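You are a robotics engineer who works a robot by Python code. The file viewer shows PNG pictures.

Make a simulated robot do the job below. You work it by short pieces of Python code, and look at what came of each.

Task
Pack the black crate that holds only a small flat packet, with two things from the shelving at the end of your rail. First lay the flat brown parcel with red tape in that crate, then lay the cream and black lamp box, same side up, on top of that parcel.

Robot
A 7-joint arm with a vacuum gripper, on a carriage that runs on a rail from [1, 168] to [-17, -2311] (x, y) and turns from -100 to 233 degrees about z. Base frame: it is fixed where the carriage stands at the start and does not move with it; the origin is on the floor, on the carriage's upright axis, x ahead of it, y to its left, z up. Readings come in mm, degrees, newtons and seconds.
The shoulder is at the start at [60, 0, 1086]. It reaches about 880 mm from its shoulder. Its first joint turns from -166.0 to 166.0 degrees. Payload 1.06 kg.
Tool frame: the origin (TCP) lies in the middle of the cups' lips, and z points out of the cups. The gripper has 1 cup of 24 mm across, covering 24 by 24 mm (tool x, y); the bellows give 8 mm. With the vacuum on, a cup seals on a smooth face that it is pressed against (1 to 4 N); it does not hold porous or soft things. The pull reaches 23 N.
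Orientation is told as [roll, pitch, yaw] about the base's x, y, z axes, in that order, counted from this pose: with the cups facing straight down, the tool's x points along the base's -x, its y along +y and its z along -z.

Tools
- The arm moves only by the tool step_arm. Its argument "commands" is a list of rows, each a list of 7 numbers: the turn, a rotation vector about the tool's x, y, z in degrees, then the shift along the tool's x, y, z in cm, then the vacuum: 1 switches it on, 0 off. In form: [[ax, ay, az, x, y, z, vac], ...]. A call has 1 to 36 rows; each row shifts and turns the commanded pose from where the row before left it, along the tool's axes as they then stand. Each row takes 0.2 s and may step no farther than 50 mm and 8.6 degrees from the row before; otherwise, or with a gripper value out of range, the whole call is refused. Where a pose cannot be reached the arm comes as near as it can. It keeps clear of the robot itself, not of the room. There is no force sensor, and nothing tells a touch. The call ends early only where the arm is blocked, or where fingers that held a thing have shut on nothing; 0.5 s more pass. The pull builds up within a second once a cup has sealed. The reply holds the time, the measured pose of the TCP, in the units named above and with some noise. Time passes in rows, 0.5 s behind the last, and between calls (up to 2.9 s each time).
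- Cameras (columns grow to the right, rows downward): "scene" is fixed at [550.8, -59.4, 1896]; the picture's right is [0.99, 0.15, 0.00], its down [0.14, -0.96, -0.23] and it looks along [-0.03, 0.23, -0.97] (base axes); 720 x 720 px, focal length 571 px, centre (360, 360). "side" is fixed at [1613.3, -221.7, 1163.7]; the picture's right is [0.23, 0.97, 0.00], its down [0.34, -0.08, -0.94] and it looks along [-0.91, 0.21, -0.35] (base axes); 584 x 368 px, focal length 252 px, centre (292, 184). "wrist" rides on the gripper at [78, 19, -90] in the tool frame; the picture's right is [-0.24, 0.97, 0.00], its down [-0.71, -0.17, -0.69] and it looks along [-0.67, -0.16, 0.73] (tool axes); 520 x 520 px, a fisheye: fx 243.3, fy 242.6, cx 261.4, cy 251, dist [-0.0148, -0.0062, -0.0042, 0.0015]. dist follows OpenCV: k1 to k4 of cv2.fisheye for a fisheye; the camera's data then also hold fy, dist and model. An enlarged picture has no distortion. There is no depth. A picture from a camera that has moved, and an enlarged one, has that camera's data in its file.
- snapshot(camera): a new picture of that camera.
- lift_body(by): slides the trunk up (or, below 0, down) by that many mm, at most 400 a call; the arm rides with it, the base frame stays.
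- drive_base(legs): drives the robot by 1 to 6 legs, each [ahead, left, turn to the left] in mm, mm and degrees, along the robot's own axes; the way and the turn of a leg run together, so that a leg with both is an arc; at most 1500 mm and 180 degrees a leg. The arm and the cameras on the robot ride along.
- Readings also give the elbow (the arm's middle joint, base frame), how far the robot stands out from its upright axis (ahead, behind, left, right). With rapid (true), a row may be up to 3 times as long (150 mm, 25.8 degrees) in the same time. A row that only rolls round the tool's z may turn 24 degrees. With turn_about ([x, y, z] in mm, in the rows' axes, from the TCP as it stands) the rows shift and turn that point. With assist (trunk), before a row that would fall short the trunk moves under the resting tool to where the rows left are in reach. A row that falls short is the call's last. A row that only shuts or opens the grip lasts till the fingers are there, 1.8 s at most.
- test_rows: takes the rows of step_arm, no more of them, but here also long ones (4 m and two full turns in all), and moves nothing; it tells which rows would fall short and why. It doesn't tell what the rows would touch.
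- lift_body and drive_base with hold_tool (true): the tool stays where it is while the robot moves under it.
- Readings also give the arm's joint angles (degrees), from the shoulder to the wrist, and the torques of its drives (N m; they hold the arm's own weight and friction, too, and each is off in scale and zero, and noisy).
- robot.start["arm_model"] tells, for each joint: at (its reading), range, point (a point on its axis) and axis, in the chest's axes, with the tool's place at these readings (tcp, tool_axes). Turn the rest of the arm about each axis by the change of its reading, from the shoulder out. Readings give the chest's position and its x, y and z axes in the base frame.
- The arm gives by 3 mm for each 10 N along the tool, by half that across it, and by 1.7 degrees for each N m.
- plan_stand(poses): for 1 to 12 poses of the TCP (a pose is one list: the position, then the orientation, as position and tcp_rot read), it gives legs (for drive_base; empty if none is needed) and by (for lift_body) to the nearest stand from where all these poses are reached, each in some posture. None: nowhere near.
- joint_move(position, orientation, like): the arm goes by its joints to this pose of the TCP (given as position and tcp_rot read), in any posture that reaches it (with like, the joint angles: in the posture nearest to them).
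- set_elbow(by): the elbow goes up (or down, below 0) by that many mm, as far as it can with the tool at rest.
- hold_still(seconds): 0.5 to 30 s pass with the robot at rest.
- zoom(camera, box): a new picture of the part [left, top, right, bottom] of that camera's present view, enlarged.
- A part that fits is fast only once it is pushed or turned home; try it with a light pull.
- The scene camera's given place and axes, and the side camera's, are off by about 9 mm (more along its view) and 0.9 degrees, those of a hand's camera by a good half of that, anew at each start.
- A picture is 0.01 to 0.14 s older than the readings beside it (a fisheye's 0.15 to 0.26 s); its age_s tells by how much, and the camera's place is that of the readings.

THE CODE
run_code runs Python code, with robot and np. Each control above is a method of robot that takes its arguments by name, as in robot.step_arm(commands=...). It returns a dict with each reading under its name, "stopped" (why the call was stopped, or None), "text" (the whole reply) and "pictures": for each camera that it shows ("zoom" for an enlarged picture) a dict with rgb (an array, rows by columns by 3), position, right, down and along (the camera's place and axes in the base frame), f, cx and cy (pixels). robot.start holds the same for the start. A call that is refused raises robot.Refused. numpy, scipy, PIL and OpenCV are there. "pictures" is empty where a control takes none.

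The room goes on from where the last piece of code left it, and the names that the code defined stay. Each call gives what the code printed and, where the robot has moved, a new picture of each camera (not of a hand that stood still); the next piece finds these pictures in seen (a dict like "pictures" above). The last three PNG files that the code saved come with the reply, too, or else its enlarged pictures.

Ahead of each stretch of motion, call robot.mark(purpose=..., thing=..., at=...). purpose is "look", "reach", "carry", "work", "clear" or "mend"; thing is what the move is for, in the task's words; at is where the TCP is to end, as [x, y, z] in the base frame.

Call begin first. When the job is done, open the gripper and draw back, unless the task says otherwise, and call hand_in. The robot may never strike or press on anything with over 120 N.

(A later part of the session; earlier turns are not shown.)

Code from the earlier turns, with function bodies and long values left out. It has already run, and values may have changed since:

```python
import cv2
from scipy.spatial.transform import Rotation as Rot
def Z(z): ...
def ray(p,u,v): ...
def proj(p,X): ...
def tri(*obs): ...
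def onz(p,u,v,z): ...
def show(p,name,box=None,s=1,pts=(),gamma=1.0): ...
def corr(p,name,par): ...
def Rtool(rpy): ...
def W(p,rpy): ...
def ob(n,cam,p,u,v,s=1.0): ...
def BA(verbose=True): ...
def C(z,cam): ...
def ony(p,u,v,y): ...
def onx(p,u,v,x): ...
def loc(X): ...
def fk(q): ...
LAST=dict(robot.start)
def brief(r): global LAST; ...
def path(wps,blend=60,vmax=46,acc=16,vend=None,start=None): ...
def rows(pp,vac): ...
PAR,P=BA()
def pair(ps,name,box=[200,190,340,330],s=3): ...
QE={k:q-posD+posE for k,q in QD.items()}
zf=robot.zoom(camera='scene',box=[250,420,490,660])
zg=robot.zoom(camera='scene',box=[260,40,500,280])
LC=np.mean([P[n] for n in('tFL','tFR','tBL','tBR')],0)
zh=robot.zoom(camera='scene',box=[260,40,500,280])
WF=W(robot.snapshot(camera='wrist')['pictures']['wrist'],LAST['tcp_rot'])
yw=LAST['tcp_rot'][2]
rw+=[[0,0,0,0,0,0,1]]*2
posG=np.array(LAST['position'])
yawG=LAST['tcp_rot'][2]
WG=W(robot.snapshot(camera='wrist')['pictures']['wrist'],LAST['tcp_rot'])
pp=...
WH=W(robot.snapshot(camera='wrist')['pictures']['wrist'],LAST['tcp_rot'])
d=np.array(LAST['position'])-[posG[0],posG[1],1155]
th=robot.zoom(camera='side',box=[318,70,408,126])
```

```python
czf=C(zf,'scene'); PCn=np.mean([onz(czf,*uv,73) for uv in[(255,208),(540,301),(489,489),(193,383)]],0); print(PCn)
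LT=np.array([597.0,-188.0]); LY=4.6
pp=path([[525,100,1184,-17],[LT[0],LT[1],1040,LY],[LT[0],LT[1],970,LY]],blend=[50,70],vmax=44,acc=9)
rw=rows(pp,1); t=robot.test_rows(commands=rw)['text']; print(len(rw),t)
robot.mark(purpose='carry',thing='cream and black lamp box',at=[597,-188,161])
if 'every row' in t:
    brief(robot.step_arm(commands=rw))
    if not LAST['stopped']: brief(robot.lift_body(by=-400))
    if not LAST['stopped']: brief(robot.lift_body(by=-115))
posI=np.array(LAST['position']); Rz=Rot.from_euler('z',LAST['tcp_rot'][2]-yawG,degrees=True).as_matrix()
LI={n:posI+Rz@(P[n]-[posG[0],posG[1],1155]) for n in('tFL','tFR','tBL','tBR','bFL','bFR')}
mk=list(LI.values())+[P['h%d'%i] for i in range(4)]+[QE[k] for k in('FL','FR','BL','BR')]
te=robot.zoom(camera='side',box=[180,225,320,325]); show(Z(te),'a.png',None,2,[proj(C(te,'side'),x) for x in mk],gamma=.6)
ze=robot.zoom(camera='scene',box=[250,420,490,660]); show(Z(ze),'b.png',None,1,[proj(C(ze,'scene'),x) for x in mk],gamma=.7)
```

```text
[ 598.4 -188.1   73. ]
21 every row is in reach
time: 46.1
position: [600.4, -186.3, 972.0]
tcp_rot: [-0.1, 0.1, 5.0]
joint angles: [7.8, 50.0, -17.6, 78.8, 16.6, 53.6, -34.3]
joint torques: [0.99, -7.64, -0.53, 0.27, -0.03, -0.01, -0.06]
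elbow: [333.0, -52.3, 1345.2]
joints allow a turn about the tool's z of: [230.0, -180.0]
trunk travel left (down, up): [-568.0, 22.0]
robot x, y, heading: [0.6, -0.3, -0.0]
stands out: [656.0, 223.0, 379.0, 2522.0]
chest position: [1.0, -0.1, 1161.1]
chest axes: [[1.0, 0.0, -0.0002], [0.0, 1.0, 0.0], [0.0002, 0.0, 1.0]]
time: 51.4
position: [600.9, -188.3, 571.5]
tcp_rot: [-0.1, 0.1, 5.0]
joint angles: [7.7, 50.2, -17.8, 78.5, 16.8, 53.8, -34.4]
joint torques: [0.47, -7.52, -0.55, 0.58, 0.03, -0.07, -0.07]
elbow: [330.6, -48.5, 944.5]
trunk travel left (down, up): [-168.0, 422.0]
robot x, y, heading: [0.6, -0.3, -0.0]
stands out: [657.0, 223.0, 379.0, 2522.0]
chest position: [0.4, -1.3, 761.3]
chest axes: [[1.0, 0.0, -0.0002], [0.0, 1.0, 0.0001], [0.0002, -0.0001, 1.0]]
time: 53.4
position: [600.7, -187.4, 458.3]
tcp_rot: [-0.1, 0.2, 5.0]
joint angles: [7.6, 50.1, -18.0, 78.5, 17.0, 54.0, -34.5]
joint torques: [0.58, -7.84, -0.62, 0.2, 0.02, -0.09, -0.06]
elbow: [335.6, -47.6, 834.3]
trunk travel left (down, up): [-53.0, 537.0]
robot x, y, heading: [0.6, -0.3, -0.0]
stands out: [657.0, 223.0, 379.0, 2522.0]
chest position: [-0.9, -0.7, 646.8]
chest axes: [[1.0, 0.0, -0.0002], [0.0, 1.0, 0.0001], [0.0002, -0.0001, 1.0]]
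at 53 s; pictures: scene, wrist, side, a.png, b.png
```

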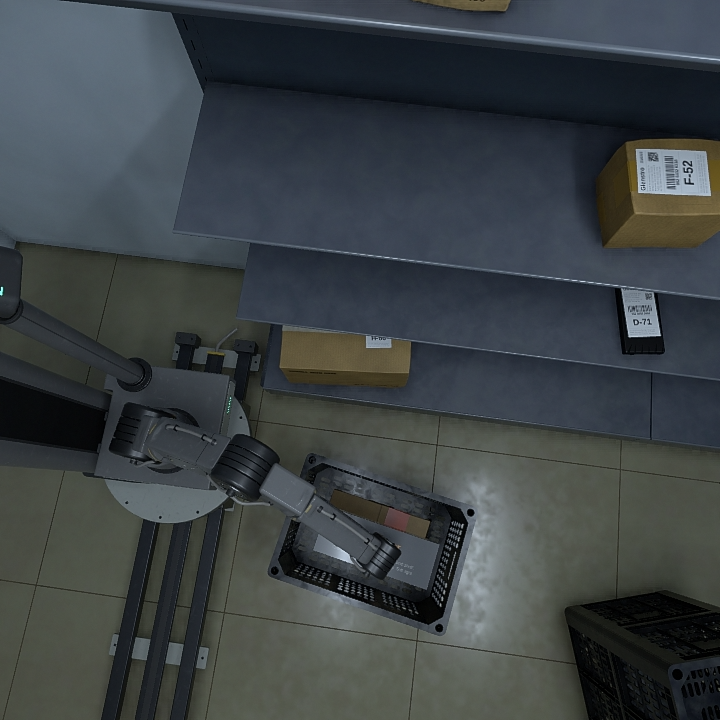

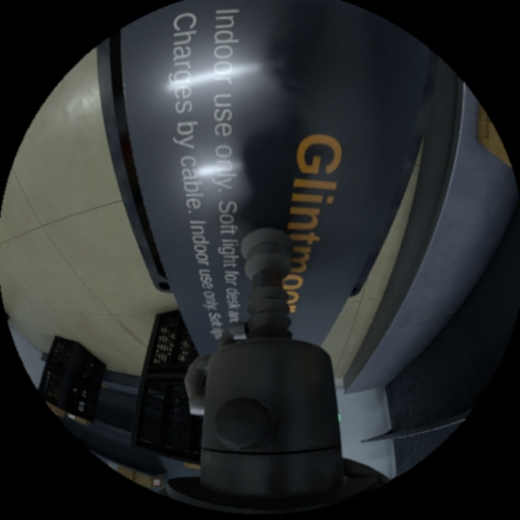

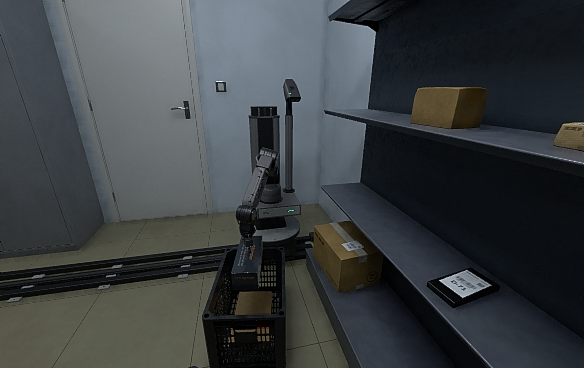

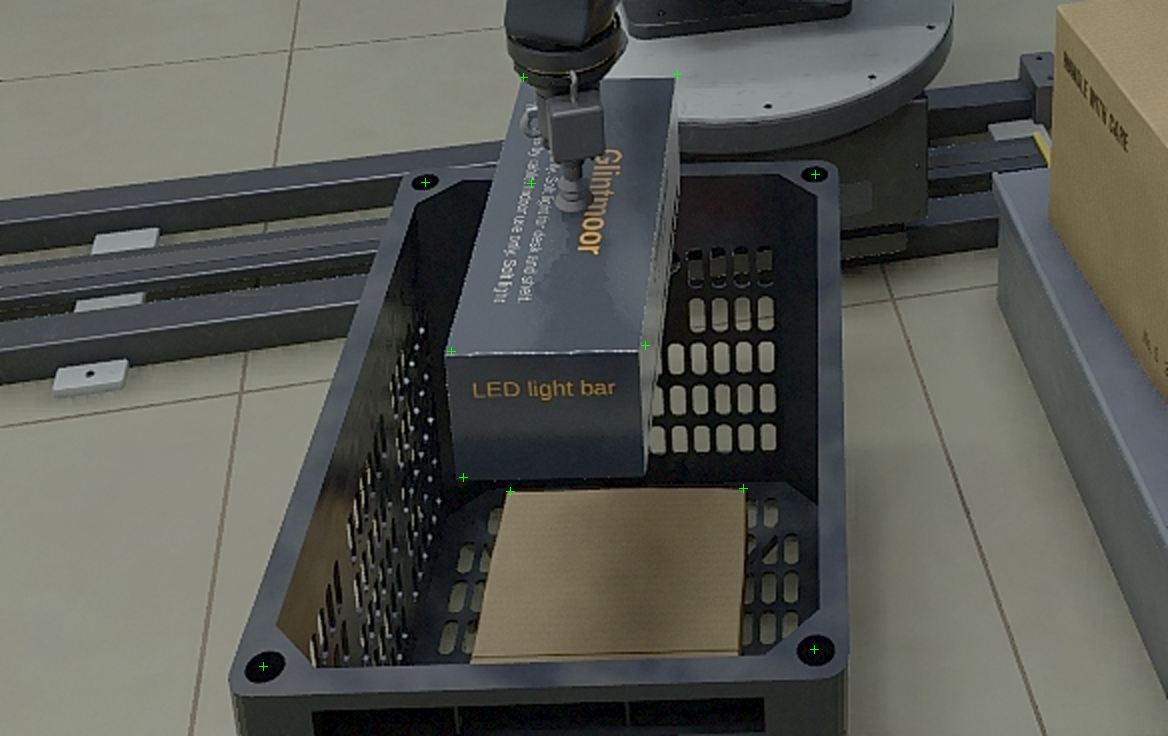

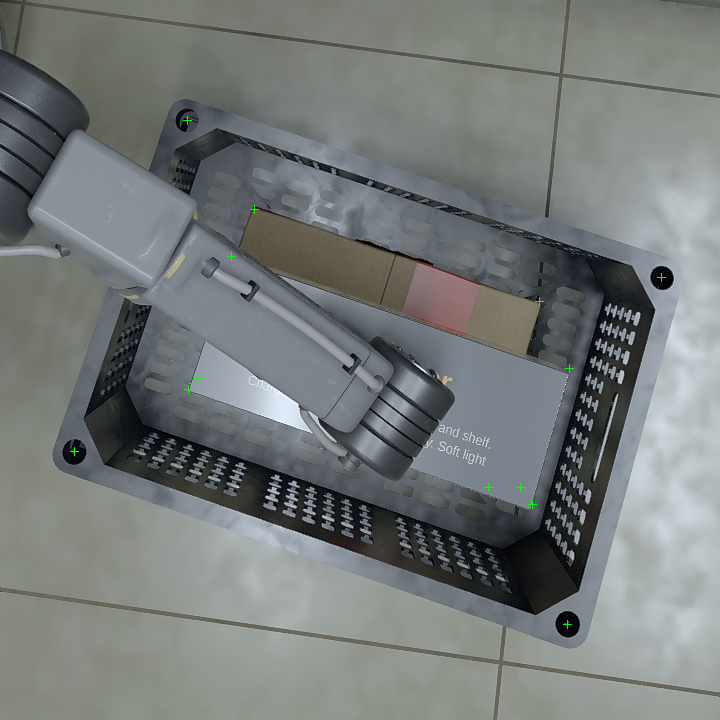

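```python
WI=W(seen['wrist'],LAST['tcp_rot'])
pp=path([[598,-187,160,LAST['tcp_rot'][2]]],vmax=40,acc=12,vend=4)
rw=rows(pp,1); t=robot.test_rows(commands=rw)['text']; print(len(rw),t)
robot.mark(purpose='carry',thing='cream and black lamp box',at=[598,-187,161])
if 'every row' in t: brief(robot.step_arm(commands=rw))
WJ=W(robot.snapshot(camera='wrist')['pictures']['wrist'],LAST['tcp_rot']); pair([WI,WJ],'a.png')
```

```text
15 every row is in reach
time: 56.6
position: [599.1, -186.9, 163.5]
tcp_rot: [-0.1, 0.0, 5.0]
joint angles: [13.1, 89.3, -11.6, 54.6, 19.1, 37.6, -33.5]
joint torques: [1.08, -2.91, -0.03, 2.5, -0.02, -0.85, -0.09]
elbow: [382.2, -79.0, 611.5]
joints allow a turn about the tool's z of: [220.0, -160.0]
trunk travel left (down, up): [-53.0, 537.0]
robot x, y, heading: [0.6, -0.3, -0.0]
stands out: [656.0, 223.0, 379.0, 2522.0]
chest position: [-1.4, -0.5, 647.1]
chest axes: [[1.0, 0.0001, 0.0008], [-0.0001, 1.0, -0.0002], [-0.0008, 0.0002, 1.0]]
at 57 s; pictures: scene, wrist, side, a.png
```

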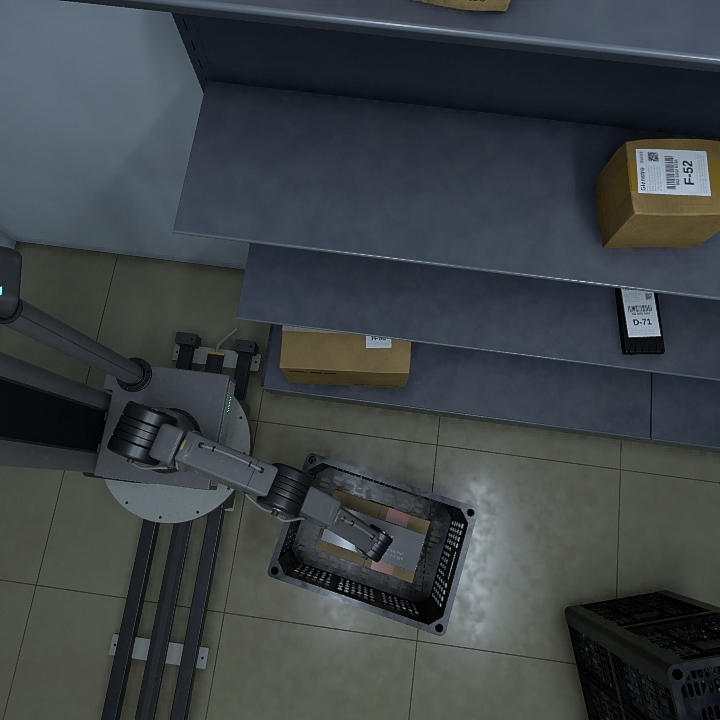

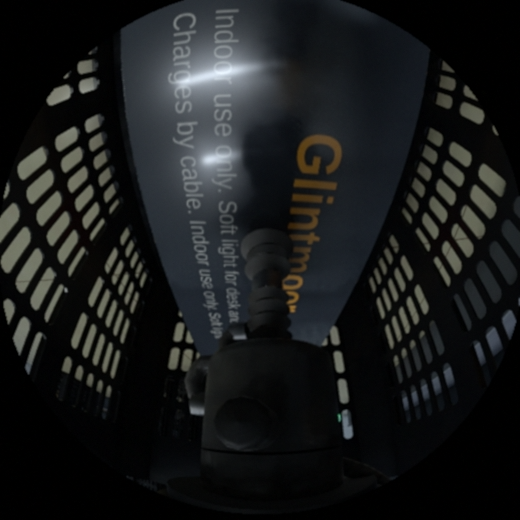

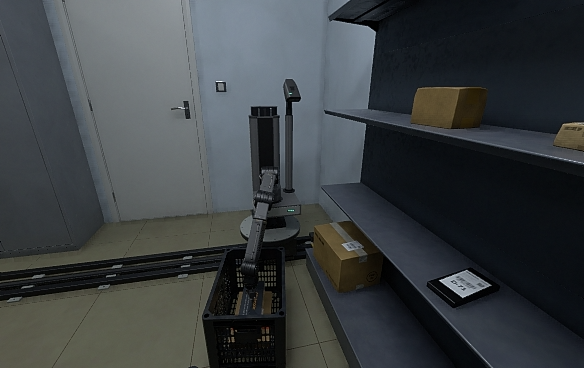

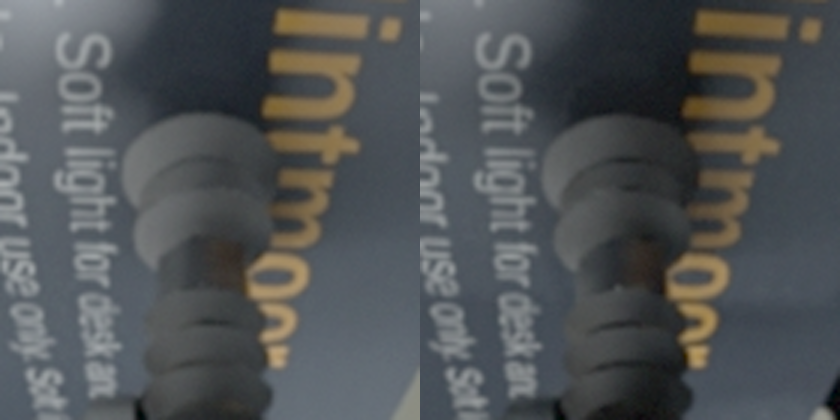

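```python
x,y,z=LAST['position']; yw=LAST['tcp_rot'][2]; posJ=np.array(LAST['position'])
pp=path([[x,y,450,yw],[520,-10,590,yw]],blend=80,vmax=46,acc=14)
rw=[[0,0,0,0,0,0,0]]*4+rows(pp,0); t=robot.test_rows(commands=rw)['text']; print(len(rw),t)
robot.mark(purpose='clear',thing='cream and black lamp box',at=[520,-10,590])
if 'every row' in t: brief(robot.step_arm(commands=rw))
mk=[LI[n]-posI+posJ for n in('tFL','tFR','tBL','tBR')]+[P['h%d'%i] for i in range(4)]+[QE[k] for k in('FL','FR','BL','BR')]
te=robot.zoom(camera='side',box=[195,255,315,335]); show(Z(te),'a.png',None,2,[proj(C(te,'side'),x) for x in mk],gamma=.6)
ze=robot.zoom(camera='scene',box=[250,420,490,660]); show(Z(ze),'b.png',None,1,[proj(C(ze,'scene'),x) for x in mk],gamma=.7)
```

```text
19 every row is in reach
time: 61.2
position: [520.8, -10.3, 583.9]
tcp_rot: [-0.1, 0.0, 5.0]
joint angles: [-15.1, 21.4, -19.7, 103.6, 8.4, 56.3, -12.9]
joint torques: [1.05, -13.65, -1.48, -5.32, 0.01, -0.03, -0.08]
elbow: [214.2, 31.3, 945.8]
joints allow a turn about the tool's z of: [220.0, -170.0]
trunk travel left (down, up): [-53.0, 537.0]
robot x, y, heading: [0.6, -0.3, -0.0]
stands out: [567.0, 223.0, 379.0, 2522.0]
chest position: [-1.0, -0.7, 647.1]
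chest axes: [[1.0, 0.0, 0.0], [0.0, 1.0, 0.0], [0.0, 0.0, 1.0]]
at 61 s; pictures: scene, wrist, side, a.png, b.png
```

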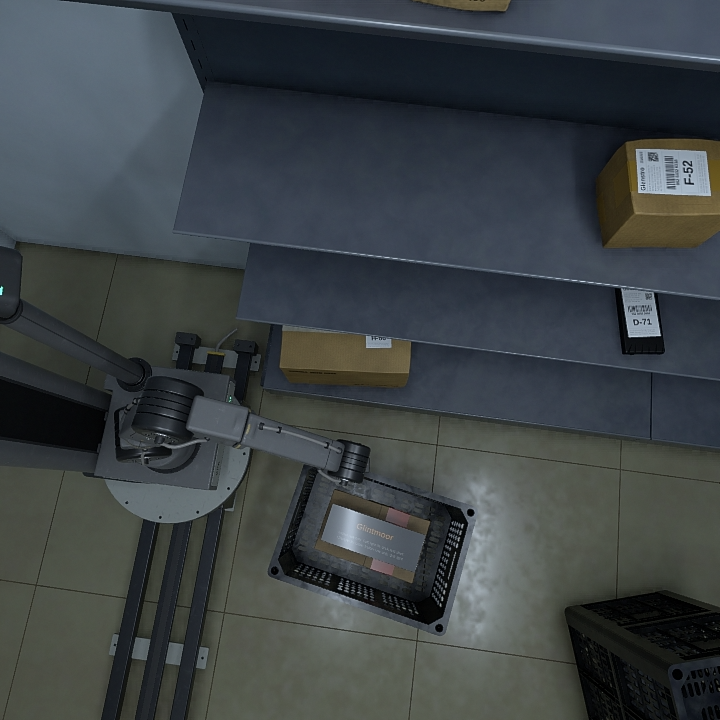

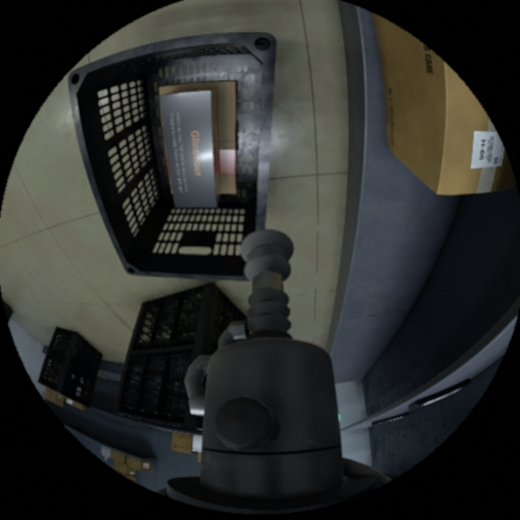

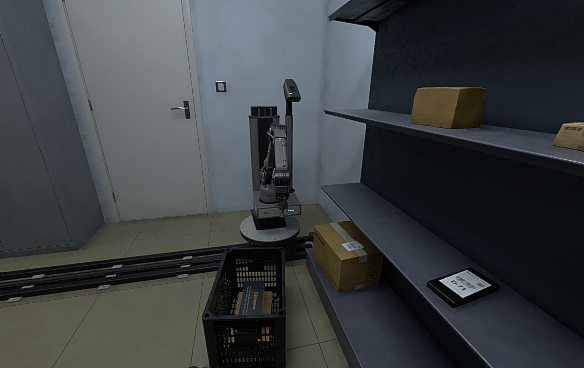

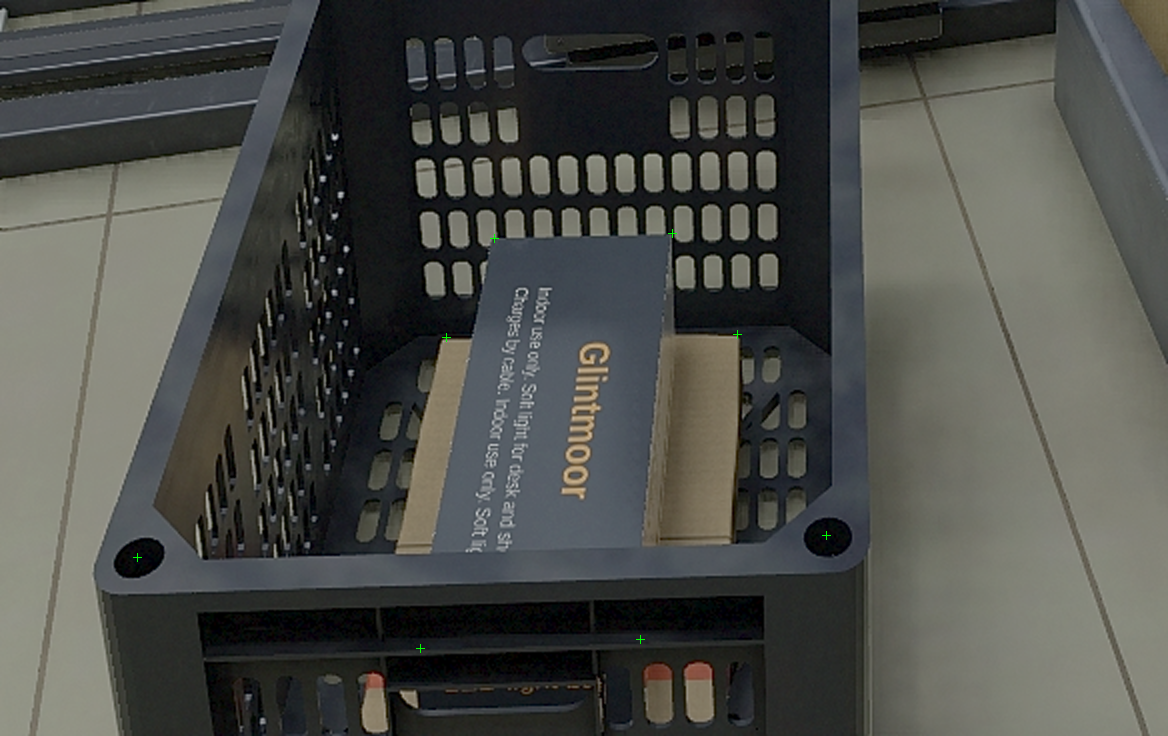

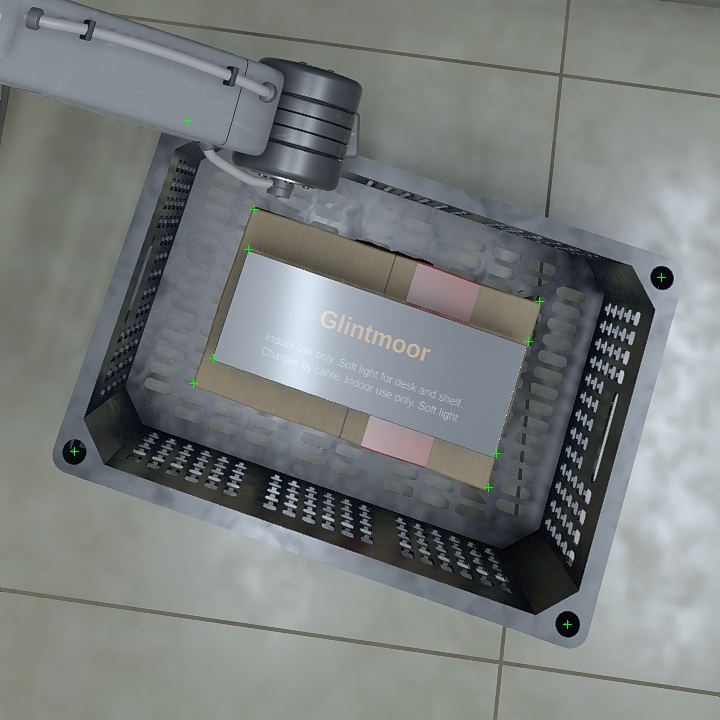

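Request:
hand_in()

```text
Handed in.
```

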